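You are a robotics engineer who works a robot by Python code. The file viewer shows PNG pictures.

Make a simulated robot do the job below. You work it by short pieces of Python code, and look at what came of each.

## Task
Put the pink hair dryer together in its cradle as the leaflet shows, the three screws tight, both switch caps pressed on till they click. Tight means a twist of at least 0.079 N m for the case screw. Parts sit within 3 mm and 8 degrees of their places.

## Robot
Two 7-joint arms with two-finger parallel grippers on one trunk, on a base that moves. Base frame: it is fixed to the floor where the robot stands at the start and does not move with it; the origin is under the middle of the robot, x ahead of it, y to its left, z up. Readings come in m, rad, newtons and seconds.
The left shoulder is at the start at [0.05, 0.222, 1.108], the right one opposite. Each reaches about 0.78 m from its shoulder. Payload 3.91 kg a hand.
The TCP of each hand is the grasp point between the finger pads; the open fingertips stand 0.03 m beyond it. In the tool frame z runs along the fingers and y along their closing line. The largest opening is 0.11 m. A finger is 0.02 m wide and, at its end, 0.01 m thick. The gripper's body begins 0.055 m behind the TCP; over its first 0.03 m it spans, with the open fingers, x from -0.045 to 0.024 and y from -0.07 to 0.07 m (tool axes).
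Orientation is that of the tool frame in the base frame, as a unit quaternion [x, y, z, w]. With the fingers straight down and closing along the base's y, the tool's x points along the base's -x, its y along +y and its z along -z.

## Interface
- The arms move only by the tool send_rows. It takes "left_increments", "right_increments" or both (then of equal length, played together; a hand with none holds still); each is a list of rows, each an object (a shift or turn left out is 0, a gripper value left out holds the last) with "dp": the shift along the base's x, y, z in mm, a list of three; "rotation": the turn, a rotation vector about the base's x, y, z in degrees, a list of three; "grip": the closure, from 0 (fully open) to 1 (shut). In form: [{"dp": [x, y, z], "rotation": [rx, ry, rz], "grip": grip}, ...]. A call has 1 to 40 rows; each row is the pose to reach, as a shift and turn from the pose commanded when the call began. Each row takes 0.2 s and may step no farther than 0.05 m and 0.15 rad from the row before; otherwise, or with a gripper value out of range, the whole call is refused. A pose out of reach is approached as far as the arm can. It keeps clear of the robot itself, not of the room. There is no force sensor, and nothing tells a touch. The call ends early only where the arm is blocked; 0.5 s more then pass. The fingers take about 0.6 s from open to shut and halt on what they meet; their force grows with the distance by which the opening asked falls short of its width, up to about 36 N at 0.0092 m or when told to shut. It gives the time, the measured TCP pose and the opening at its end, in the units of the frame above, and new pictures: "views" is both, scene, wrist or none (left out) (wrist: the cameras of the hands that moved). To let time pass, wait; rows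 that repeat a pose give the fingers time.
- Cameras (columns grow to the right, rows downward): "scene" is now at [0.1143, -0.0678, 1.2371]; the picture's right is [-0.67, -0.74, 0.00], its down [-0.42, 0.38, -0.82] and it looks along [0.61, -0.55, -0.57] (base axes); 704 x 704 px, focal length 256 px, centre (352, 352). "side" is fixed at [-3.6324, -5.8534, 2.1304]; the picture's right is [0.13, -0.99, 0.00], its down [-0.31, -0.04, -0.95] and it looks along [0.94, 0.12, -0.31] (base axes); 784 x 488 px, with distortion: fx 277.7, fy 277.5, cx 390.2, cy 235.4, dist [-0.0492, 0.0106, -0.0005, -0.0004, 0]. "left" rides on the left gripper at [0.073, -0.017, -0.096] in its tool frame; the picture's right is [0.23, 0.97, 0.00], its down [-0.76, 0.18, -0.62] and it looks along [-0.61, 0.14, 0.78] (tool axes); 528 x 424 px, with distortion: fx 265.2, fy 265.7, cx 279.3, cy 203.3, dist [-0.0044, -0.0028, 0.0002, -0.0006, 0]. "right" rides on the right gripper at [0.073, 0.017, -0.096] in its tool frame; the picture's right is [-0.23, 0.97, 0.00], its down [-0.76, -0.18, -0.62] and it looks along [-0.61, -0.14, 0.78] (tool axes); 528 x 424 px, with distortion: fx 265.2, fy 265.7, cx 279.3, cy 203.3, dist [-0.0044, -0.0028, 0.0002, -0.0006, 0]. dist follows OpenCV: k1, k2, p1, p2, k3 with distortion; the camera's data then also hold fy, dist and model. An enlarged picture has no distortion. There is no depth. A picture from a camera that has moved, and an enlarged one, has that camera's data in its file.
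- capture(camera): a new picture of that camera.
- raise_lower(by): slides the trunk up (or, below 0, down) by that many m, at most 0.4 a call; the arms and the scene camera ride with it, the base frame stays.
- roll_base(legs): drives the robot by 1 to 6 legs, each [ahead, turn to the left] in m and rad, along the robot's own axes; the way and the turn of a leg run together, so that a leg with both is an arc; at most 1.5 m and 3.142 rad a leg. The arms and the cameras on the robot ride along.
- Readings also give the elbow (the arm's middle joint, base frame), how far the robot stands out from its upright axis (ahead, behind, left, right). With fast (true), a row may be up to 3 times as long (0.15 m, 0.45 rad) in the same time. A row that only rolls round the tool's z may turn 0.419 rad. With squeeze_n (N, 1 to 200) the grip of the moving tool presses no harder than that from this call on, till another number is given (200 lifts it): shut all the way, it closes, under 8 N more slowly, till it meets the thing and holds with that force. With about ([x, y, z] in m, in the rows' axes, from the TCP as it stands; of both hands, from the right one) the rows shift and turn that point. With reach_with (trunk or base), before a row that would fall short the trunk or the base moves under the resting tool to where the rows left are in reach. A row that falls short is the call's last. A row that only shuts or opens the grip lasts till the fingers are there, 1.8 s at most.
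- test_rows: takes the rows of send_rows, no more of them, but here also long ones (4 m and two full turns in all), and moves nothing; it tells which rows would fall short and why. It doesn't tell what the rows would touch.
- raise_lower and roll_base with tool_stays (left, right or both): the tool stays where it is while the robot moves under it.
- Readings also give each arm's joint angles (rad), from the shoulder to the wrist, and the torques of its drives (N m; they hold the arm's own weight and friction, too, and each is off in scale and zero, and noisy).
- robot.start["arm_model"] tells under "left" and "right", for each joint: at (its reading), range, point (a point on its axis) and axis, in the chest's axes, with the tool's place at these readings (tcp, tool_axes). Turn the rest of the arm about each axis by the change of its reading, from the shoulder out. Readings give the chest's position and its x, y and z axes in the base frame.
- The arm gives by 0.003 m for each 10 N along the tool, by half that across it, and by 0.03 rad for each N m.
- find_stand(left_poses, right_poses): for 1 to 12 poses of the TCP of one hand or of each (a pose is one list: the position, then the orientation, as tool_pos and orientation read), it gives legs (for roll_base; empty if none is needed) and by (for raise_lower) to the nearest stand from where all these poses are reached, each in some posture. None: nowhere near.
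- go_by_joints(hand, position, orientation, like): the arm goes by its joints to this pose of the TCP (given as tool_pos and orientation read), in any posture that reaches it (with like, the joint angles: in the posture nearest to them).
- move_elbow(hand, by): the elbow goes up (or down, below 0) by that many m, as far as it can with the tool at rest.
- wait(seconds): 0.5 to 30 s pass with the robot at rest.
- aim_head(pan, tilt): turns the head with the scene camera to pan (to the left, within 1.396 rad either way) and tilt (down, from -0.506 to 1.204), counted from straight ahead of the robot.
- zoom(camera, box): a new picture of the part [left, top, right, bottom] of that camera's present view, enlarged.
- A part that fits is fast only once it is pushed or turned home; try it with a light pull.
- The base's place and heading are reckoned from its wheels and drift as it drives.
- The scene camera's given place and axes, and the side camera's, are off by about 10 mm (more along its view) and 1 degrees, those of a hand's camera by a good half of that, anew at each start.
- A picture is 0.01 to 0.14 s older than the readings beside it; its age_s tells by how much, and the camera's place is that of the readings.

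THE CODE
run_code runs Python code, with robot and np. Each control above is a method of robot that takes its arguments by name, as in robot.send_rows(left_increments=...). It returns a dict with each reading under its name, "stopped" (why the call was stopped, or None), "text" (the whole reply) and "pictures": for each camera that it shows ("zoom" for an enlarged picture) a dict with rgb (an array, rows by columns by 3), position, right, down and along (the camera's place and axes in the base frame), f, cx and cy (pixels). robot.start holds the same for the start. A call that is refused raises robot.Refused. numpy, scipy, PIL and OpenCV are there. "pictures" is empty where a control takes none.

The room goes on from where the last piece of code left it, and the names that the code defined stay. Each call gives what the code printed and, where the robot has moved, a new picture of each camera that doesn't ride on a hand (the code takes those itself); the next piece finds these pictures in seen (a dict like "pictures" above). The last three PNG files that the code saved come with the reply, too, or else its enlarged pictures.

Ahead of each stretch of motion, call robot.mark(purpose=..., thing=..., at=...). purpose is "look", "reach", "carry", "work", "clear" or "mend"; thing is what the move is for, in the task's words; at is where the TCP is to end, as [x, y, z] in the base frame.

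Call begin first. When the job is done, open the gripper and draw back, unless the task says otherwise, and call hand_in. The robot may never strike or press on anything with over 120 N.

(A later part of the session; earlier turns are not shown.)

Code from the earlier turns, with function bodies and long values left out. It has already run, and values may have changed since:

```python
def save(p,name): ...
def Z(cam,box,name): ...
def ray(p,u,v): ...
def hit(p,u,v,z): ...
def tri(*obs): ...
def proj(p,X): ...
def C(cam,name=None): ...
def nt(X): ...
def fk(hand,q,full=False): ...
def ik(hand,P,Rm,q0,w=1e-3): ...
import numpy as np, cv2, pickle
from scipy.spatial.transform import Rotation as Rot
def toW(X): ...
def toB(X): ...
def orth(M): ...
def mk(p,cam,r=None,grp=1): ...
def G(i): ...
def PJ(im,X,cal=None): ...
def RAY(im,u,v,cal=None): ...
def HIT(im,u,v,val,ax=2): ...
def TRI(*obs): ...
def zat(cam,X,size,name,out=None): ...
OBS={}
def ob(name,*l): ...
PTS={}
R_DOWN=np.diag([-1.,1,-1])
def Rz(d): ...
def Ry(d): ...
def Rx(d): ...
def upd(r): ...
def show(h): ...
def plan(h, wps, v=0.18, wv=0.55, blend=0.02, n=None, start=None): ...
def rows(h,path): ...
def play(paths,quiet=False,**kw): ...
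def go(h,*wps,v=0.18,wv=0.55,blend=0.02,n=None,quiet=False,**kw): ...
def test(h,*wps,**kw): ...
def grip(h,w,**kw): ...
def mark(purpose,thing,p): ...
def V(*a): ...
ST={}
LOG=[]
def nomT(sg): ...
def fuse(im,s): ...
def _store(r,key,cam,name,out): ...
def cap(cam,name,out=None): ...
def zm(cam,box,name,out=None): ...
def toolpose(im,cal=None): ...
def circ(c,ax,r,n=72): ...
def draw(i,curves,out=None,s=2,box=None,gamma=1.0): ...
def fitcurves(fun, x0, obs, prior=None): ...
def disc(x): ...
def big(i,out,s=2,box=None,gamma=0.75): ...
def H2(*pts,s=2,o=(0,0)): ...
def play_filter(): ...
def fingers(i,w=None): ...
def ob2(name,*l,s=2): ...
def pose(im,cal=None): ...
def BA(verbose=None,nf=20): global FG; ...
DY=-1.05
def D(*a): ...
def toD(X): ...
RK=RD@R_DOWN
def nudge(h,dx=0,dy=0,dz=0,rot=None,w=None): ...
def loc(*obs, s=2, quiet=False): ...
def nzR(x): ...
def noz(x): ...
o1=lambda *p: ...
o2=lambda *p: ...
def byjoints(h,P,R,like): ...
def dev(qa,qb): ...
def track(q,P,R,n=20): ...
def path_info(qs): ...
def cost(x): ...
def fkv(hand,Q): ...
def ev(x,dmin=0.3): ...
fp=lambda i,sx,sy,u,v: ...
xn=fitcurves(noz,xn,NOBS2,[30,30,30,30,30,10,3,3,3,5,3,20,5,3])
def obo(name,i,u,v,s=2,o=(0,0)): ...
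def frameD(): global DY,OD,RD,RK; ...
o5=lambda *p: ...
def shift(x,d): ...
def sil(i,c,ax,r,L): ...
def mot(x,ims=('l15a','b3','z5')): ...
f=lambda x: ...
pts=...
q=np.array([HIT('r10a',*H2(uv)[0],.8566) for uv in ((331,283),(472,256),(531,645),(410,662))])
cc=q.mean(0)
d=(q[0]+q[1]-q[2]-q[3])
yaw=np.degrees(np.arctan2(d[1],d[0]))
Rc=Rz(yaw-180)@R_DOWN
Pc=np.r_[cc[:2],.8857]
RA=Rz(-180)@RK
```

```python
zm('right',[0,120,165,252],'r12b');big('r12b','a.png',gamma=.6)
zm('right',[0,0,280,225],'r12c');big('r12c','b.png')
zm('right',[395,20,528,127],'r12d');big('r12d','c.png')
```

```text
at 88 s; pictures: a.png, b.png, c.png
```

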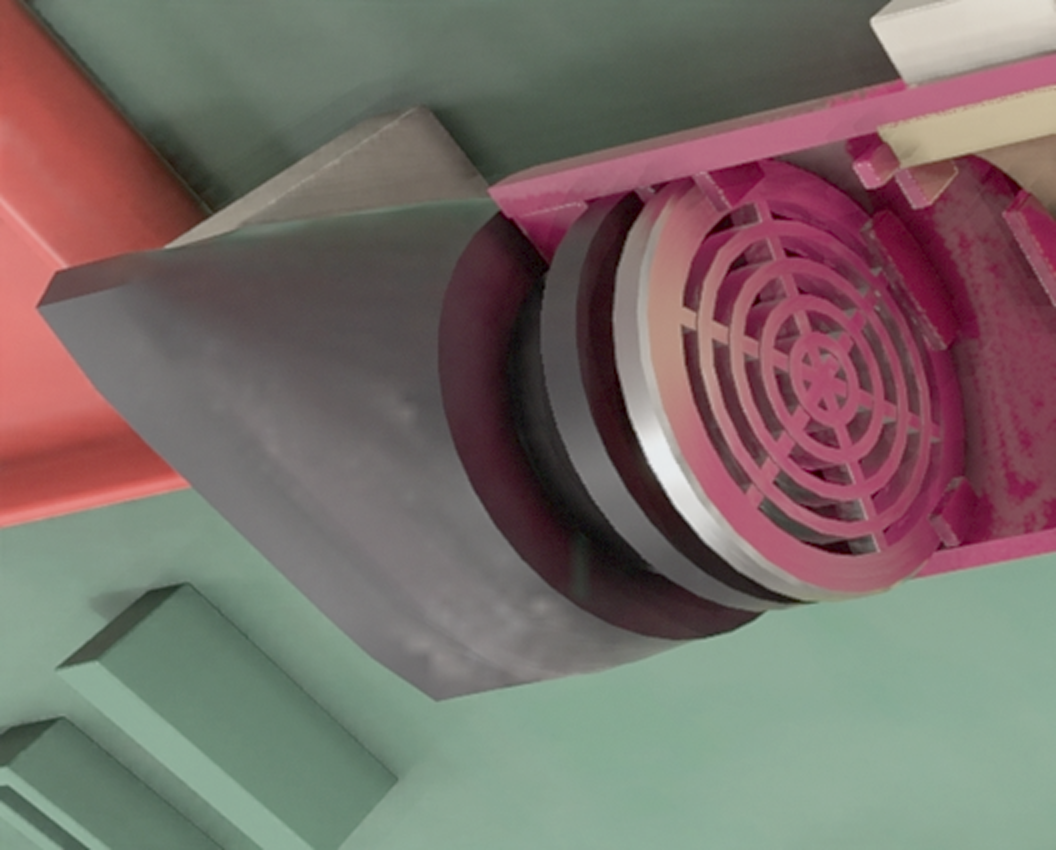

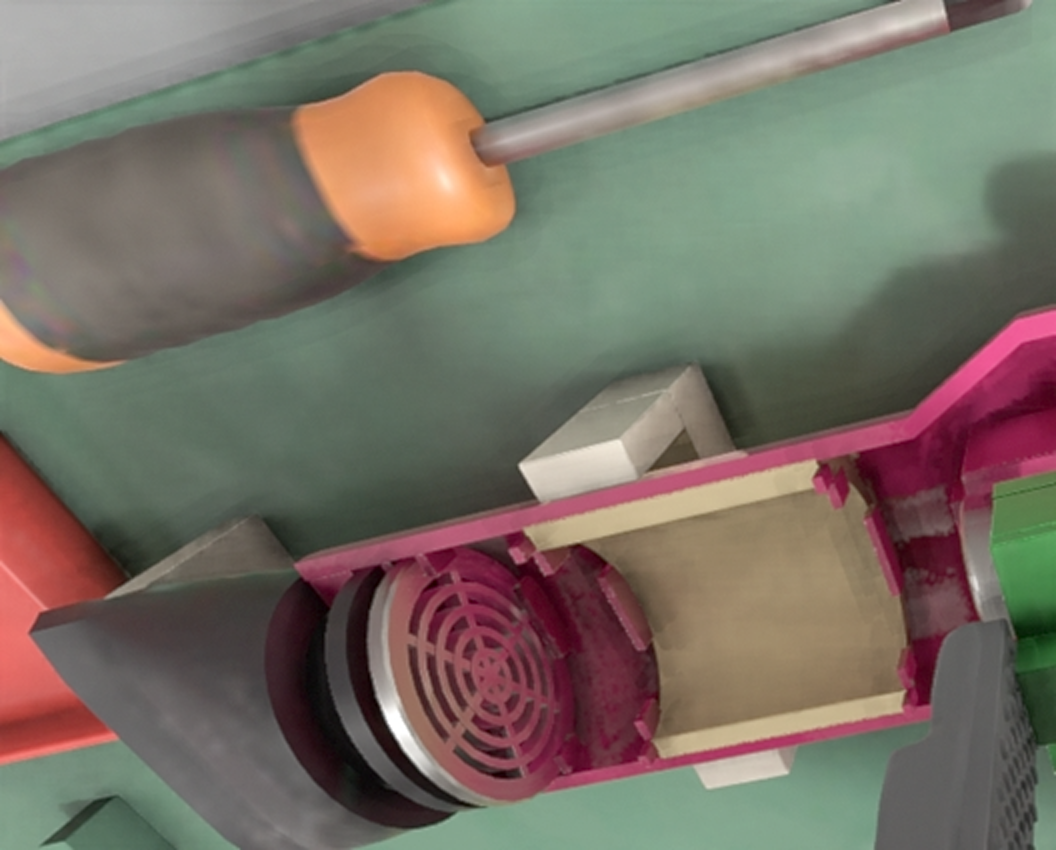

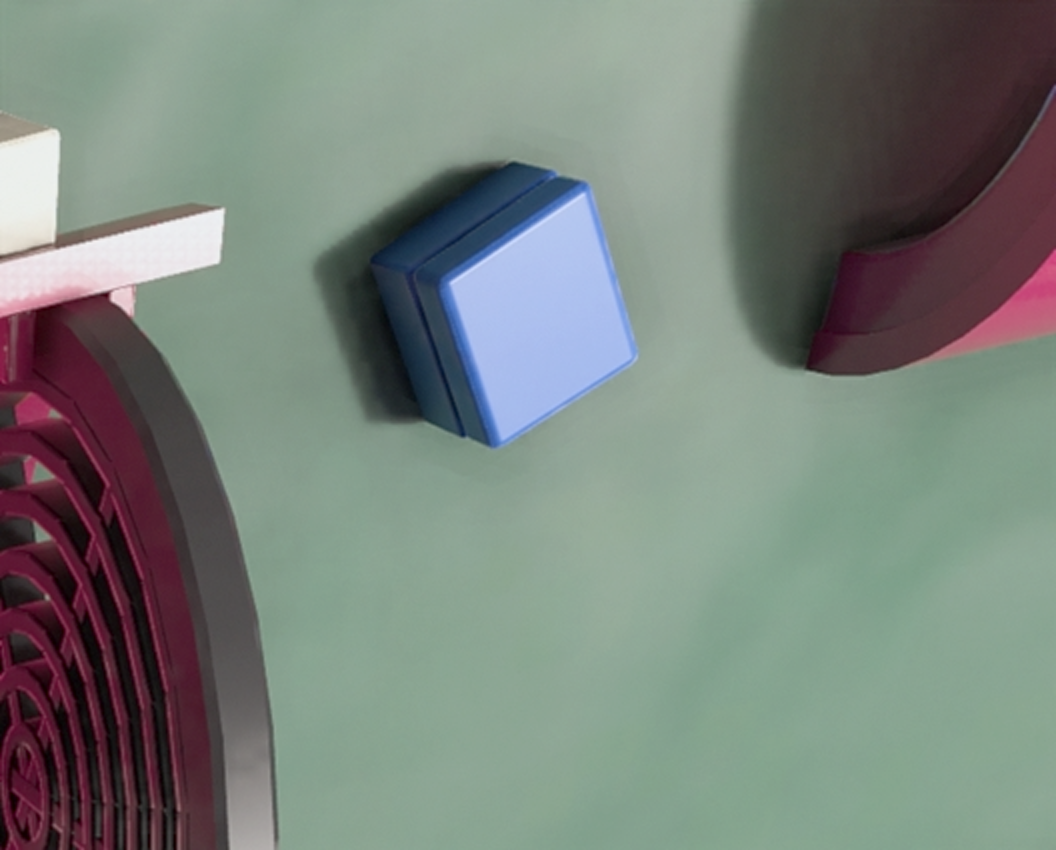

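```python
ob2('ear',('r12a',628,162));ob2('kink_f2',('r12a',466,248));ob2('kink_f1',('r12a',352,350));ob2('ms_fr',('r12a',583,372));ob2('ms_fl',('r12a',411,406));ob2('rear_far',('r12d',224,209));ob2('front_far',('r12b',488,189));ob2('fpost_l',('r12b',871,21),('r12c',519,466));ob2('fpost_r',('r12c',620,440));ob2('peg',('r12a',1020,797));ob2('rs_nl',('r12a',1019,722))
for n,u,v in (('boss1',604,798),('ms_nl',301,620),('ms_nr',497,620),('rpost_nr',950,780),('rpost_nl',814,780)): obo(n,'s26',u,v,o=(110,130))
for n in list(OBS):
    if n[:3] in('ct_','cb_'): pass
OBS['rs_nr'].pop('lfA0')
BA(['front','rear']);frameD()
def boxc(c,R,h):
    s=[(1,1),(1,-1),(-1,-1),(-1,1)]
    top=[c+R@V(a*h[0],b*h[1],0) for a,b in s];bot=[c+R@V(a*h[0],b*h[1],-h[2]) for a,b in s]
    return top+bot+[np.array(top+top[:1]),np.array(bot+bot[:1])]   # corner order: fl, fr, nr, nl
def RR(x): return Rz(x[3])@Rx(x[4])@Ry(x[5])
cl=lambda x:boxc(V(*x[:3]),RR(x),x[6:9])
p,R=toolpose('r12a');print('tool',toD(p),np.degrees(Rot.from_matrix(R@RA.T).as_rotvec()))
xh=fitcurves(cl,np.r_[(p+R@V(0,0,28.5))*1e3,DY,0,0,22.4,6.8,24],[('r12a',0,H2((440,486))),('r12a',1,H2((539,465))),('r12a',3,H2((511,734))),('r12a',4,H2((443,420))),('r12a',5,H2((534,403))),('s26',3,o5((372,438))),('s26',2,o5((471,438))),('s26',7,o5((364,555))),('s26',6,o5((458,555))),('s26',1,o5((450,247)))],[3,3,3,1,1,1,.3,.2,.5]);print(xh,toD(V(*xh[:3])))
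o8=lambda *p:H2(*p,s=3,o=(150,220))
ob('front_near',('s8',*o8((627,668))[0]));ob('sup_nl',('s8',*o8((160,905))[0])) if 0 else None
loc(('s8','front_near',*((np.array(o8((627,668))[0])+.5)*2-.5)))
xz=fitcurves(noz,np.r_[D(0,155,0)*1e3,DY,0,0,xn[6:]],[('r12b',0,H2((577,350),(600,250),(612,470),(700,565))),('r12b',1,H2((541,330),(570,230),(580,475),(690,585))),('r12b',3,H2((439,350),(480,228),(480,510),(580,605),(690,639))),('r12b',4,H2((38,305))),('r12b',6,H2((437,701))),
  ('s8',0,o8((762,450),(790,215))),('s8',1,o8((719,450),(758,198))),('s8',3,o8((603,420),(652,185))),('s8',4,o8((204,235))),('s8',6,o8((68,638)))],[3,3,3,3,3,3]+[.05]*5+[2,.5,3]);print(xz,toD(V(*xz[:3])))
xg=fitcurves(disc,np.r_[D(0,149,0)*1e3,26.7,4,DY,0],[('r12b',2,H2((826,378))),('r12b',0,H2((648,330),(690,480),(830,592),(966,440))),('r12b',1,H2((612,320),(660,485),(640,215))),('s8',0,o8((875,213),(920,440),(843,450))),('s8',1,o8((808,450),(845,215)))],[3,3,3,.05,.1,2,3]);print(xg,toD(V(*xg[:3])))
draw('r12b',noz(xz)[:4]+disc(xg),'a.png',gamma=.6);
```

```text
scene [0.05 0.15 0.55] [-5.4  6.8 11.4] sd [0.08 0.08 0.05] [0.7 0.8 0.9]
left [-0.16 -0.25  0.52] [-1.   0.5  6.7] sd [0.11 0.07 0.06] [0.2 0.5 0.7]
right [ 0.47 -0.18  0.04] [-2.3 -2.  -7.4] sd [0.08 0.07 0.07] [0.3 0.6 0.7]
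fg [ 9.5058  0.7403 29.9456] rms 3.88 {'left_28': [0.01, -0.03, 0.0, 0.1, 0.2, -0.5], 'scene_40': [-0.0, 0.0, -0.0, -0.1, -0.2, -0.3], 'right_40': [0.01, 0.01, -0.0, -0.3, 0.4, 0.3]}
rear_near [ 445.3 -131.1  881.1] [0.3 0.3 0.9] {}
rear_far [ 528.1 -133.   881.4] [0.3 0.3 0.9] {}
front_near [461.2  99.5 881.5] [0.4 0.3 1. ] {}
front_far [522.2  98.9 881.4] [0.4 0.4 0.9] {}
peg [ 339.5 -212.6  837. ] [0.3 0.4 1. ] {'r12a': 116.6}
D [488.14 -70.   881.37  -1.21] 0.61
tool [ 0.8466 26.6948 69.2592] [ 0.0702  0.1934 -0.0068]
res [-0.7  0.4 -0.4  0.2 -0.2  0.1  1.4  0.3  0.  -1.1  0.8 -0.5  0.  -0.1 -0.3  0.1 -0.4  0.6  0.2 -0.1 -0.3  0.1 -0.4 -0.2  0.2 -0.1 -0.3  0.6 -2.2]
sd [0.13 0.12 0.2  0.25 0.43 0.41 0.15 0.09 0.32]
[488.4781 -43.0931 921.0096  -1.3922   0.2345  -0.0607  22.316    6.9295  22.8979] [-0.225  26.9089 39.6438]
adj [-0. -0. -0.] [ 0.15 -0.53 -0.  ] res [ 0.2 -0. ]
res [ 0.3 -5.3  1.3 -1.8 -0.  -0.5 -0.6 -2.5 -0.4  0.3  2.3 -1.  -0.3  0.1 -0.6  0.3 -0.4  0.6  0.6  0.5  2.8  1.1  2.3 -0.5 -0.7 -0.3 -0.4  0.1 -0.2  0.2  0.2
 -0.1  0.1 -0.7 -0.3  0.   0.3  0.3 -0.6 -0.9  1.1]
sd [0.12 0.3  0.22 0.14 0.67 0.32 0.05 0.05 0.05 0.05 0.05 0.32 0.15 0.81]
[491.6284  84.3902 881.9479  -0.6514  -0.4035   0.3451  26.3613   4.2965  17.9247  15.2773  27.948   69.5499  31.6019   5.2402] [  0.2419 154.4303   0.5822]
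res [ 0.8  0.6 -0.8  2.8 -0.8 -1.4 -0.1  0.8 -1.6 -0.4  0.6 -0.8 -2.5 -2.  -0.1 -0.   0.1 -0.6 -0.3  0.   0.3]
sd [0.19 0.21 0.28 0.05 0.09 0.41 0.46]
[490.9978  78.9228 881.679   26.6704   3.9679  -1.1428   0.8764] [ -0.2734 148.9508   0.3132]
at 88 s; pictures: a.png
```

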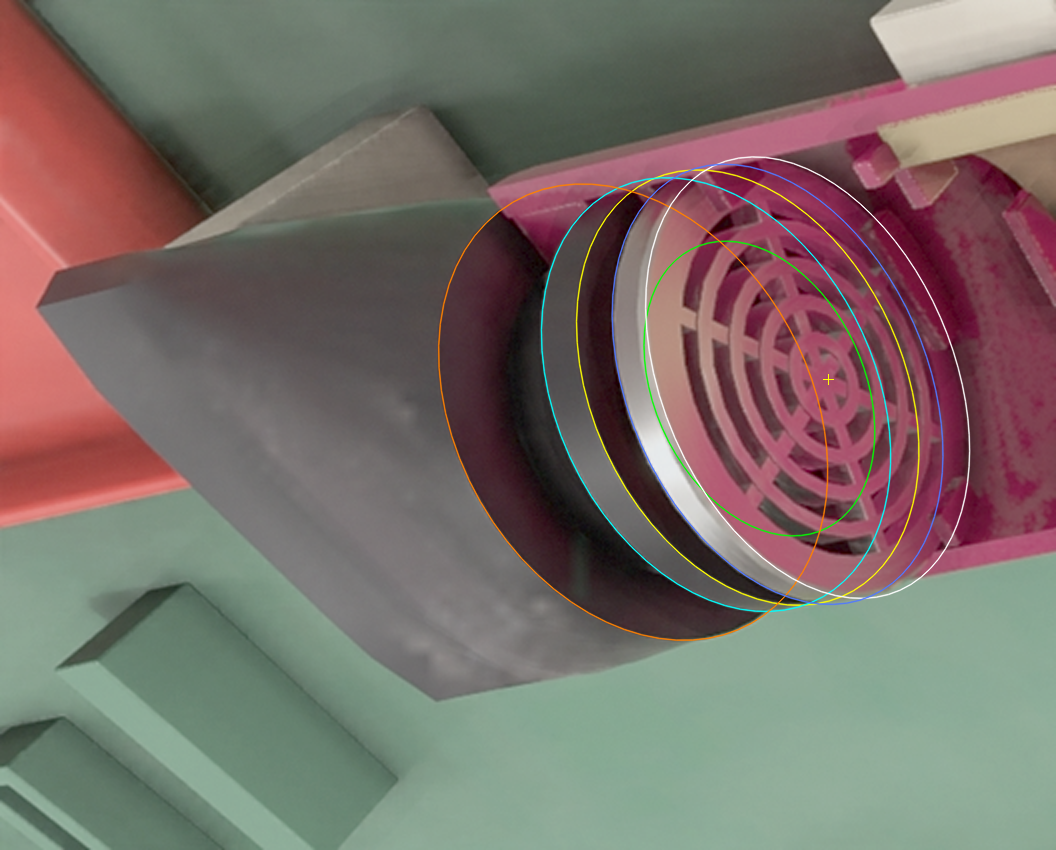

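```python
OBS['peg'].pop('r12a');BA();frameD();print(toD(V(*xh[:3])))
go('right',nudge('right',0.2,0.1,-15),nudge('right',0.2,0.1,-22.5),v=0.025)
x1=shift(xh,(.2,.1,-22.5))
zat('scene',D(0,15,20),0.1,'s27');draw('s27',cl(x1)[8:],'b.png',s=3,box=[200,220,520,500],gamma=.7)
zm('right',[190,50,380,203],'r13a');draw('r13a',cl(x1)[8:]+[PTS['ear'],PTS['ms_fr']],'a.png');
```

```text
scene [0.05 0.15 0.55] [-5.3  6.8 11.4] sd [0.08 0.08 0.05] [0.7 0.8 0.9]
left [-0.16 -0.26  0.51] [-1.   0.5  6.7] sd [0.11 0.07 0.06] [0.2 0.5 0.7]
right [ 0.47 -0.2   0.05] [-2.2 -2.  -7.4] sd [0.08 0.07 0.07] [0.3 0.6 0.7]
fg [ 9.504   0.737  29.9369] rms 0.64 {'left_28': [0.01, -0.03, 0.0, 0.1, 0.2, -0.5], 'scene_40': [-0.0, 0.0, -0.0, -0.1, -0.1, -0.3], 'right_40': [0.01, 0.02, -0.05, -0.4, 0.4, 0.3]}
D [488.12 -69.99 881.4   -1.21] 0.65
[-0.2142 26.9027 39.6119]
right t 89.5 p [488.4 -43.3 929.2] err [-0.1 -0.3  1.6] rerr [-0.02  0.11  0.08] w 13.2 q [ 1.72  0.29 -1.75  1.4  -1.4   1.46  1.11] chest [   0.8    1.4 1106.6]
at 90 s; pictures: scene, side, b.png, a.png
```

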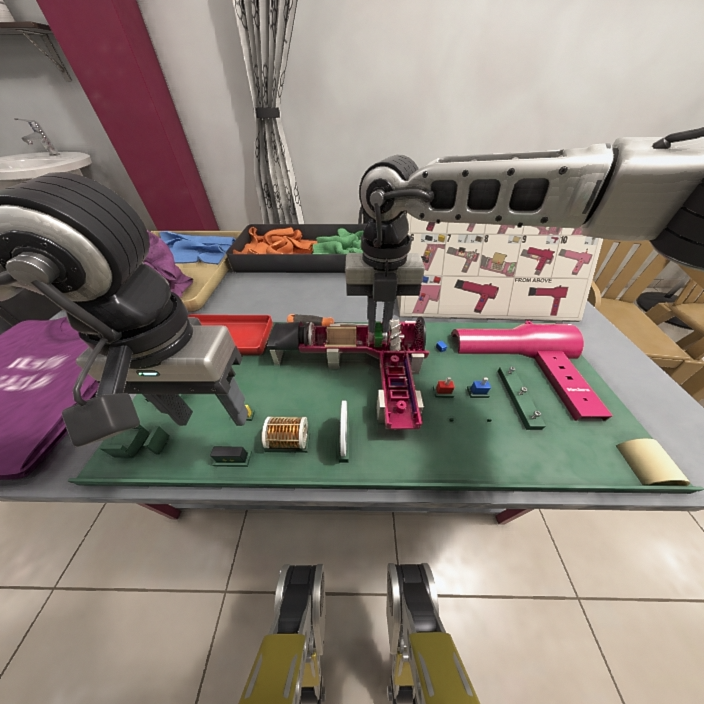

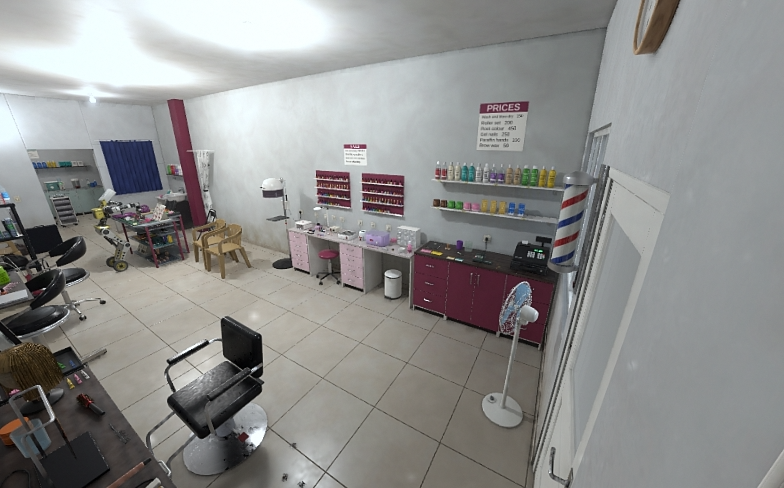

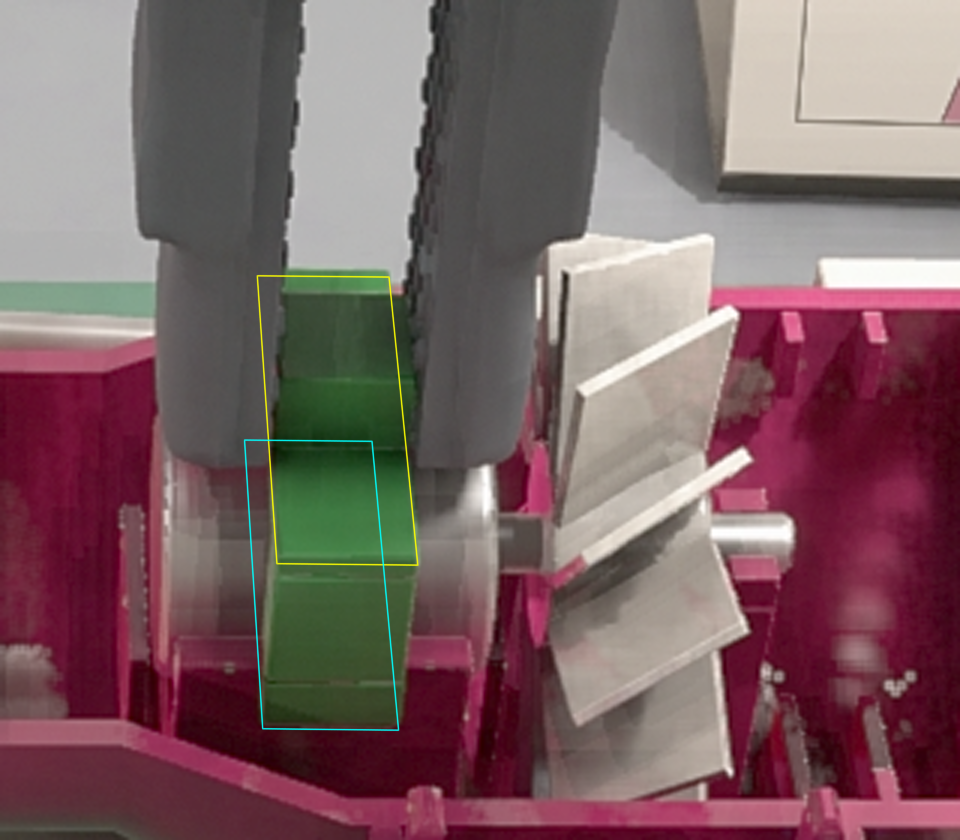

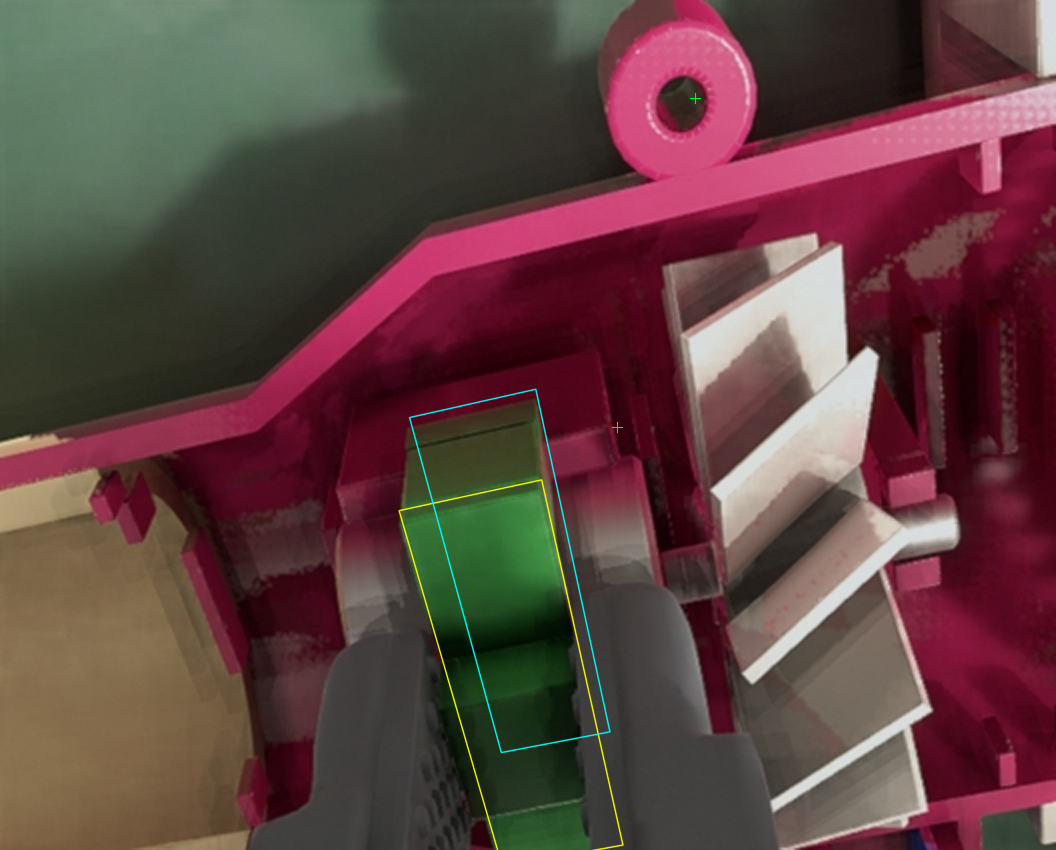

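```python
mark('work','green motor clamp',D(0,27,43))
go('right',nudge('right',0,0,-4.5),v=0.012)
print(ST['right']['tq'])
zat('scene',D(0,15,20),0.1,'s28');draw('s28',cl(x1)[8:],'b.png',s=3,box=[200,220,520,500],gamma=.7)
zm('right',[190,50,380,203],'r14a');draw('r14a',cl(x1)[8:]+[PTS['ear'],PTS['ms_fr']],'a.png');
```

```text
right t 90.5 p [488.5 -42.9 928. ] err [0.  0.1 4.9] rerr [-0.02  0.11  0.08] w 13.2 q [ 1.72  0.29 -1.75  1.4  -1.4   1.46  1.1 ] chest [  -0.8    0.3 1106.7]
[ 9.68 -0.61  2.81 -0.89 -0.01 -0.42 -0.09]
at 91 s; pictures: scene, side, b.png, a.png
```

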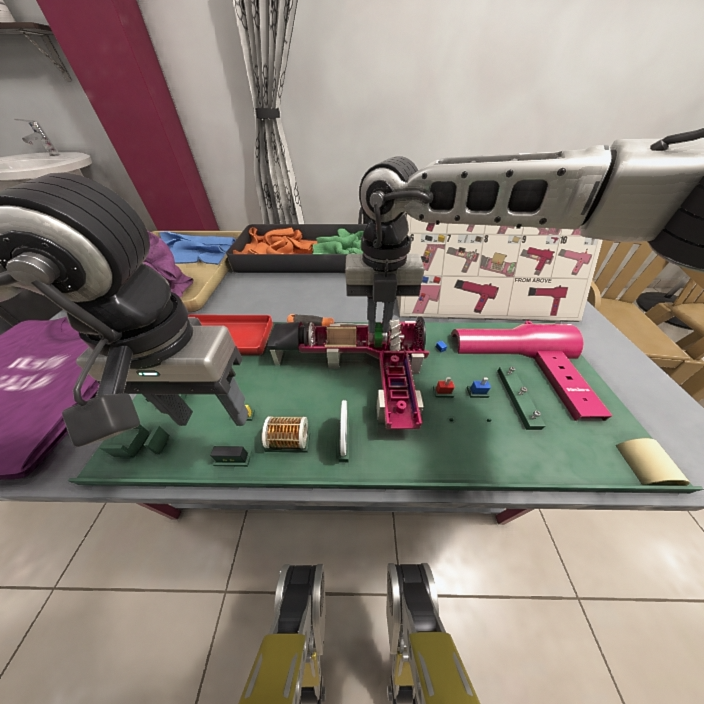

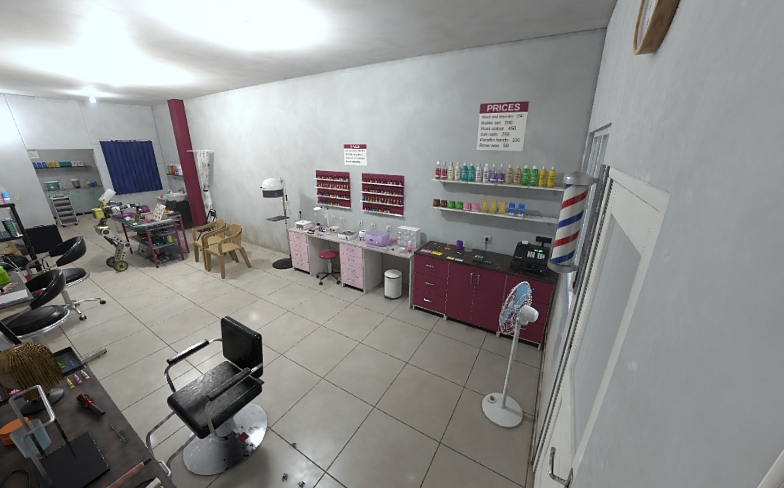

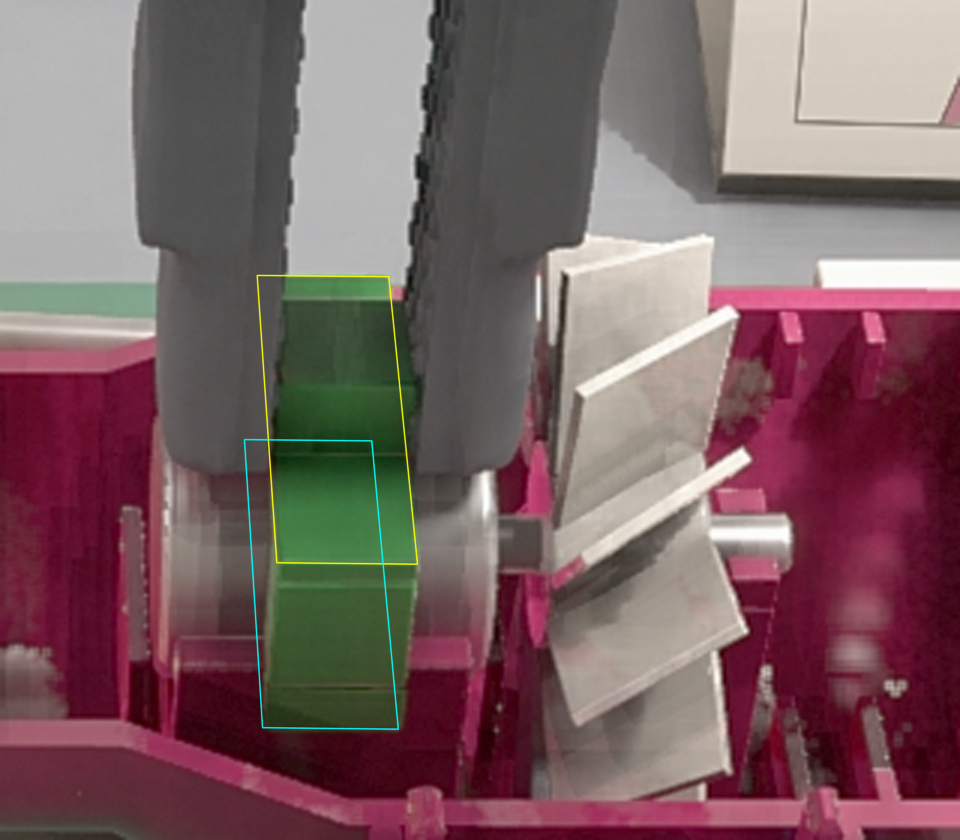

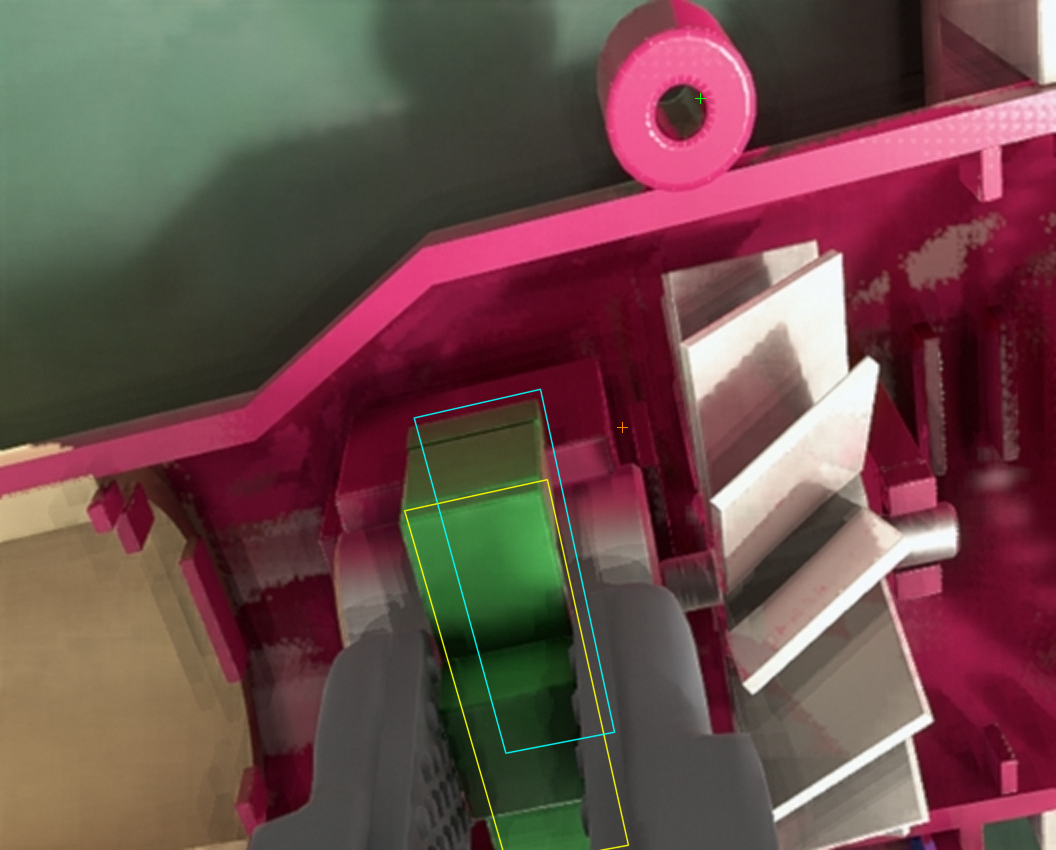

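```python
go('right',nudge('right',0,0,6.3),v=0.015)
print(ST['right']['tq'])
zat('scene',D(0,15,20),0.1,'s29');draw('s29',cl(x1)[8:],'b.png',s=3,box=[200,220,520,500],gamma=.7)
zm('right',[190,50,380,203],'r15a');draw('r15a',cl(x1)[8:]+[PTS['ear'],PTS['ms_fr']],'a.png');
```

```text
right t 91.8 p [488.5 -42.9 928. ] err [ 0.   0.1 -1.4] rerr [-0.02  0.11  0.08] w 13.2 q [ 1.72  0.29 -1.77  1.4  -1.4   1.45  1.11] chest [   1.3    0.4 1109.8]
[15.37  0.66  6.06 -1.08  0.11 -0.06 -0.07]
at 92 s; pictures: scene, side, b.png, a.png
```

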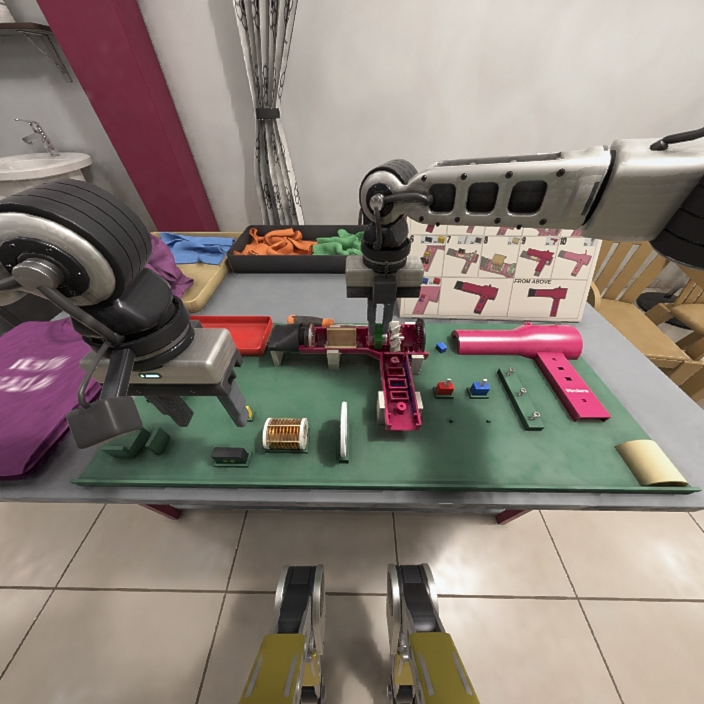

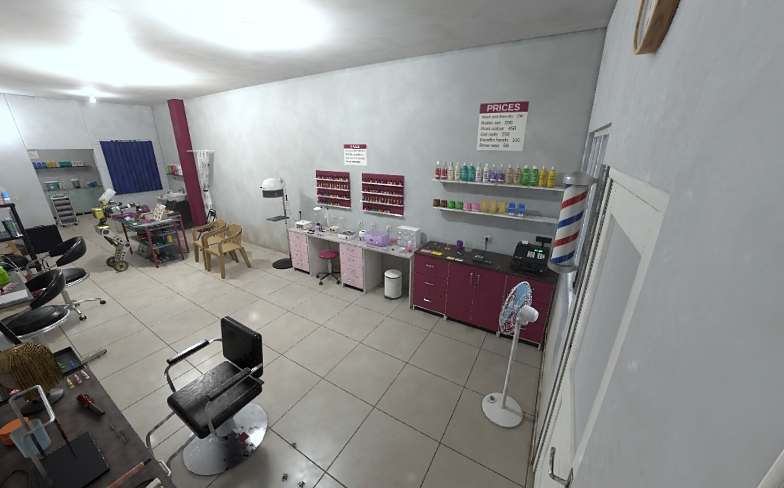

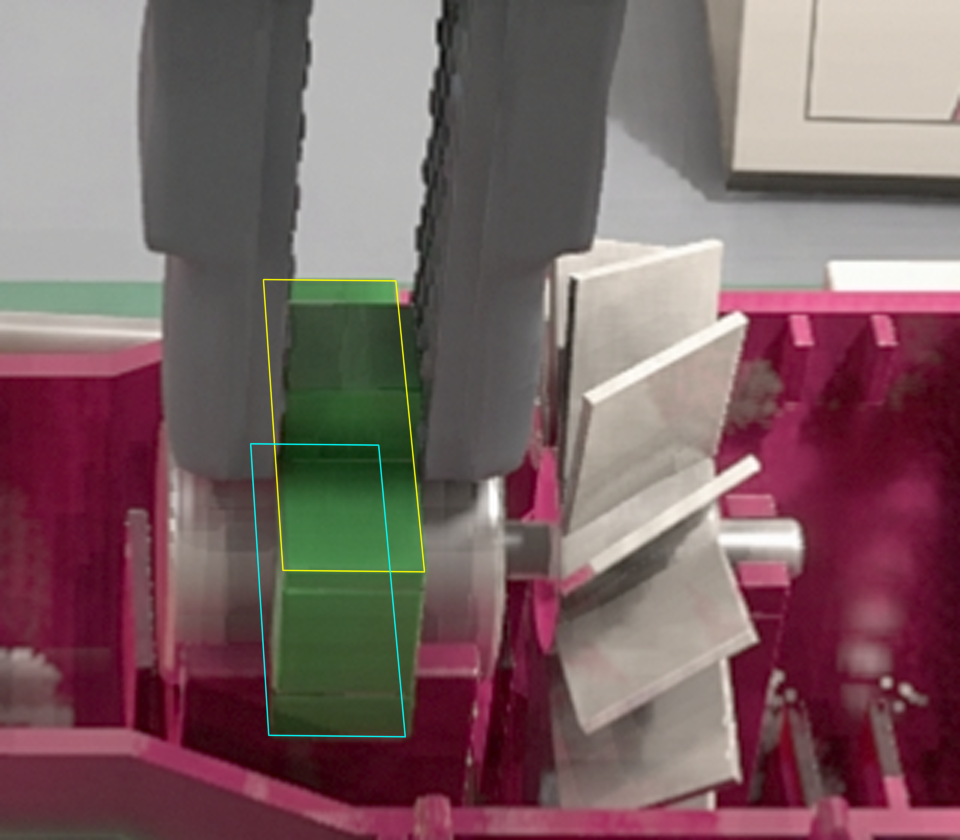

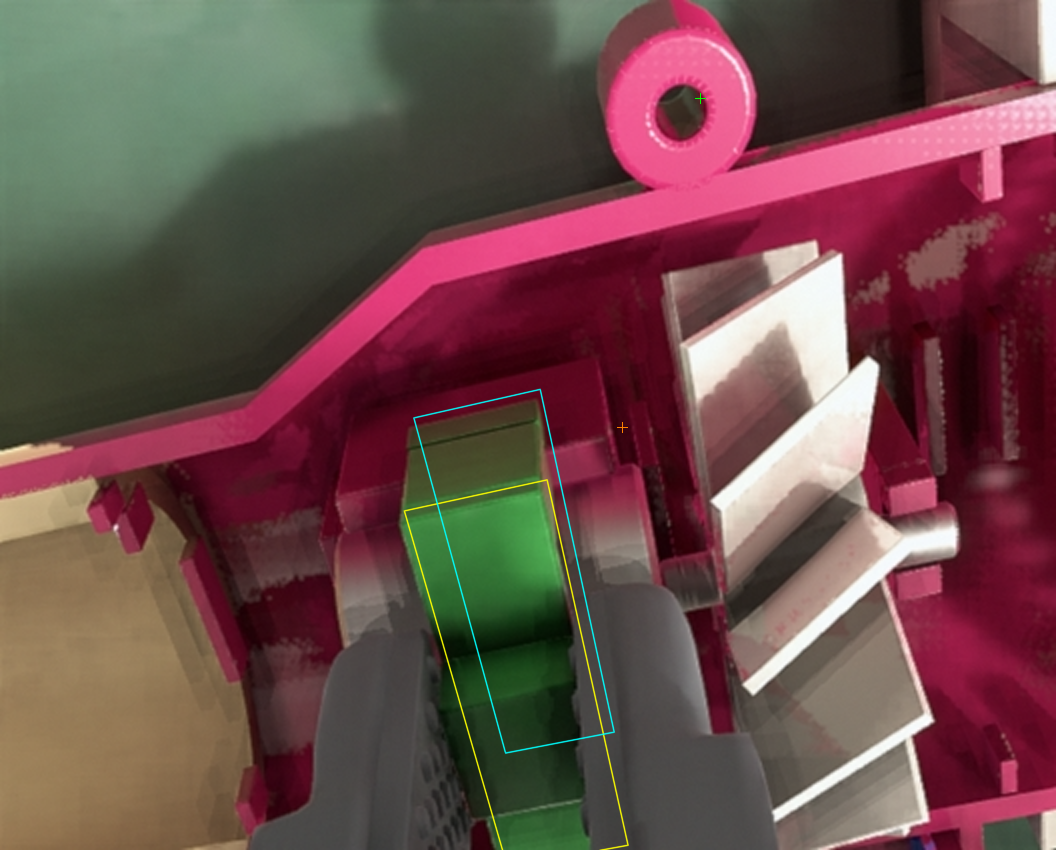

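```python
for t in LOG[-4:]: print([l for l in t.split('\n') if 'right_joint torques' in l or l.startswith('time')])
go('right',nudge('right',0,0,2.0),v=0.01)
print(ST['right']['tq'])
zat('scene',D(0,15,20),0.1,'s30');draw('s30',cl(x1)[8:],'b.png',s=3,box=[200,220,520,500],gamma=.7)
zm('right',[190,50,380,203],'r16a');draw('r16a',cl(x1)[8:]+[PTS['ear'],PTS['ms_fr']],'a.png');
```

```text
['time_s: 87.9', 'right_joint torques: [14.26, 0.36, 5.31, -1.47, -0.05, -0.12, -0.1]']
['time_s: 89.5', 'right_joint torques: [13.3, -0.48, 4.83, -1.31, 0.1, 0.0, -0.08]']
['time_s: 90.5', 'right_joint torques: [9.68, -0.61, 2.81, -0.89, -0.01, -0.42, -0.09]']
['time_s: 91.8', 'right_joint torques: [15.37, 0.66, 6.06, -1.08, 0.11, -0.06, -0.07]']
right t 92.5 p [489.5 -42.8 930.6] err [ 1.   0.1 -0.8] rerr [-0.02  0.11  0.06] w 13.2 q [ 1.73  0.29 -1.76  1.4  -1.4   1.45  1.11] chest [   1.2    0.4 1109.9]
[16.27 -0.2   6.23 -1.55  0.16  0.13 -0.13]
at 92 s; pictures: scene, side, b.png, a.png
```

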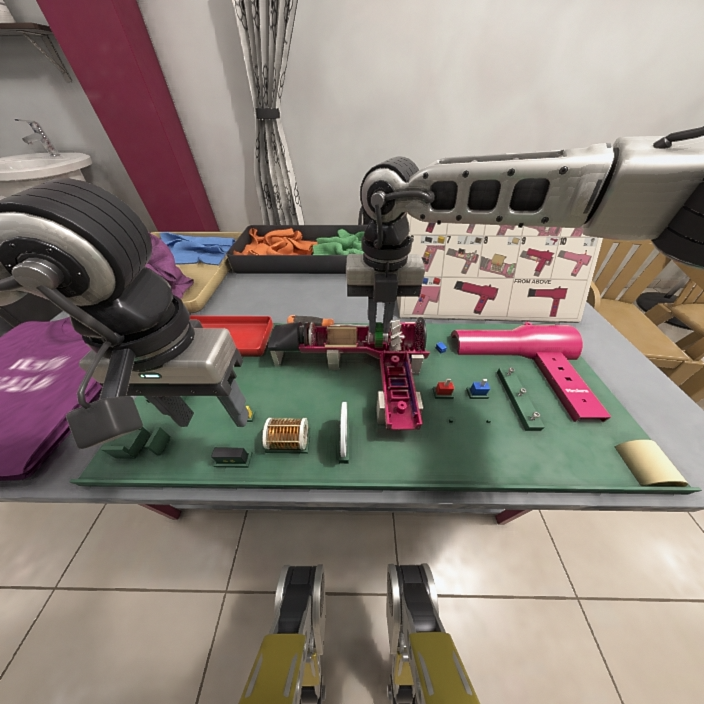

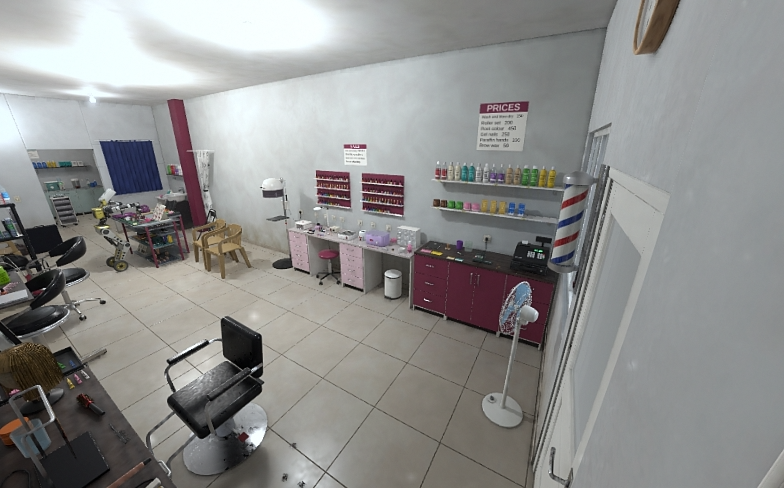

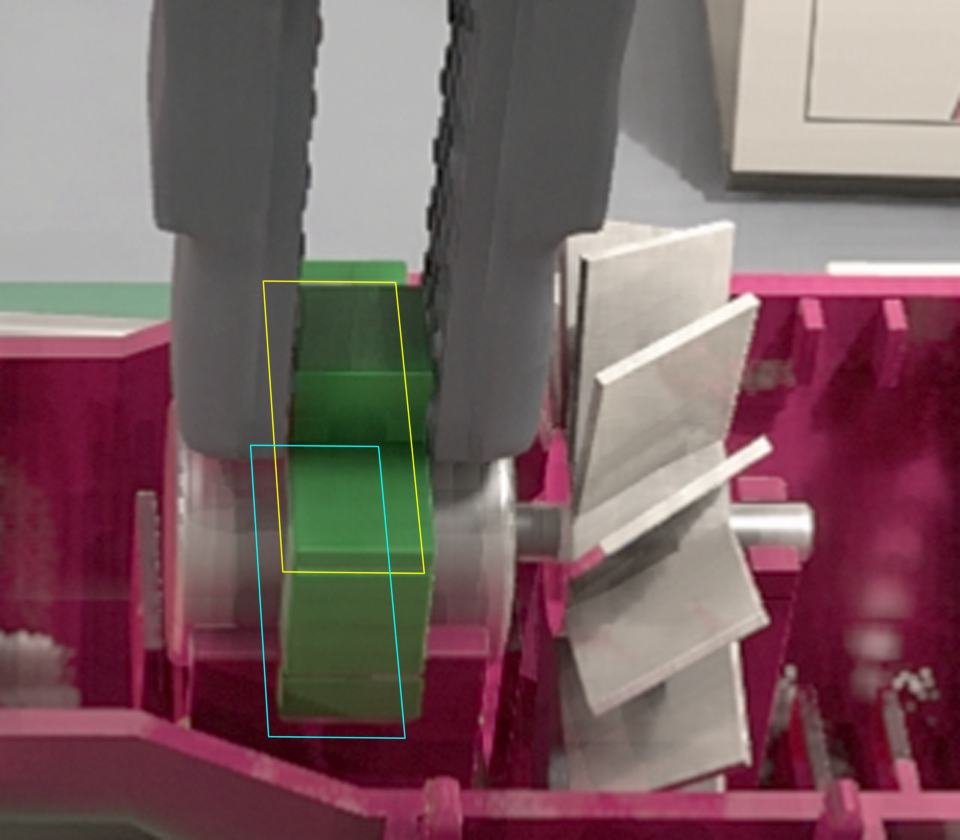

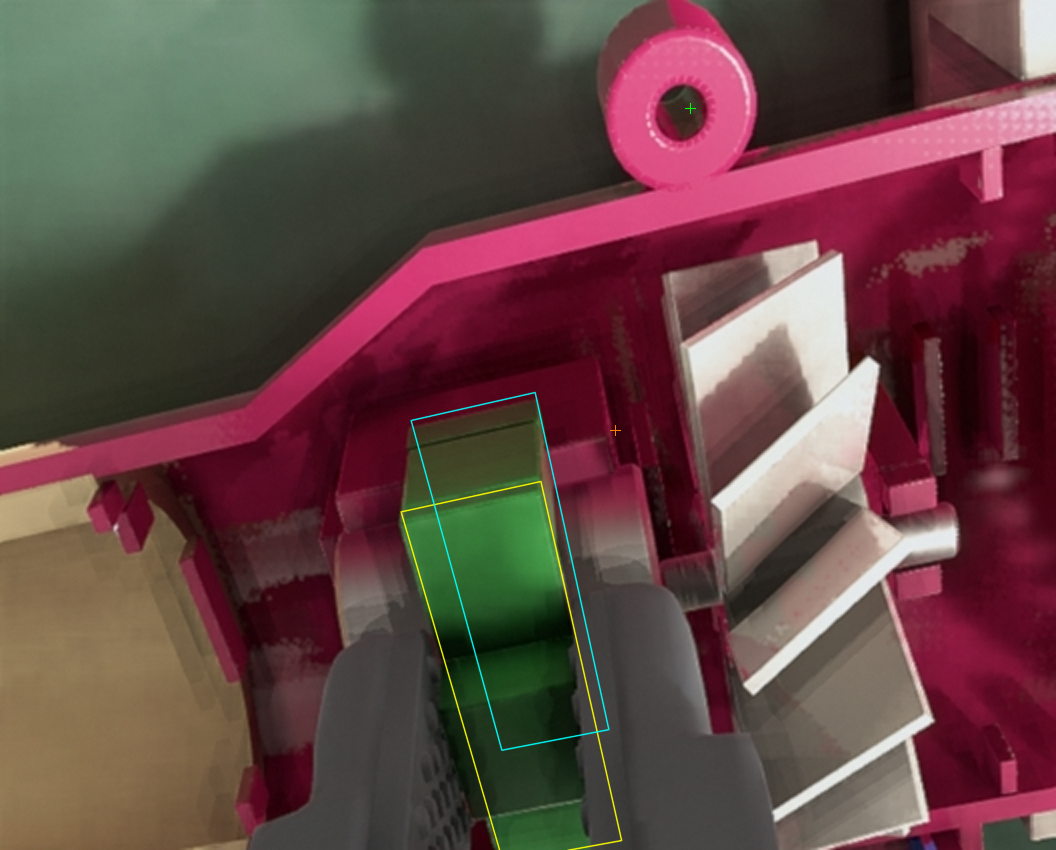

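```python
go('right',nudge('right',0,0,-4.2),v=0.012)
mark('clear','green motor clamp',D(0,27,100))
grip('right',0.020)
Prs=np.mean([PTS['rs_'+k] for k in('fl','fr','nr','nl')],0);print(Prs*1e3)
mark('reach','red switch',np.r_[Prs[:2],.877])
go('right',nudge('right',0,0,50),(V(430,-110,975),RA,0.04),(np.r_[Prs[:2],.915],RA,0.04),v=0.18)
zm('right',[190,40,400,209],'r17a');draw('r17a',fingers('r17a')+[np.array([PTS['rs_'+k] for k in('fl','fr','nr','nl','fl')])],'a.png')
zm('scene',[345,315,462,432],'s31');draw('s31',[PTS[n] for n in('boss1','boss2','ear','rear_near','he_l','he_r','rpost_nr','rp_fl','rp_nr','yp_nl','yp_nr')],'b.png',s=2,box=[150,0,704,704]);
```

```text
right t 93.3 p [489.5 -43.  928. ] err [ 0.9 -0.1  0.8] rerr [-0.02  0.11  0.08] w 13.2 q [ 1.72  0.29 -1.77  1.4  -1.4   1.45  1.1 ] chest [   1.1    0.5 1110. ]
right t 93.9 p [488.8 -42.5 928. ] err [0.3 0.4 0.8] rerr [-0.02  0.11  0.08] w 20.3 q [ 1.72  0.28 -1.77  1.4  -1.4   1.45  1.1 ] chest [   1.1    0.4 1109.9]
[ 395.7962 -154.0942  856.1951]
right t 96.2 p [ 394.7 -154.3  915.5] err [-1.1 -0.2  0.5] rerr [-0.07 -0.25  0.2 ] w 39.8 q [ 1.75  0.76 -1.8   2.   -1.5   1.42  1.23] chest [   1.1    0.4 1110. ]
at 96 s; pictures: scene, side, a.png, b.png
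```

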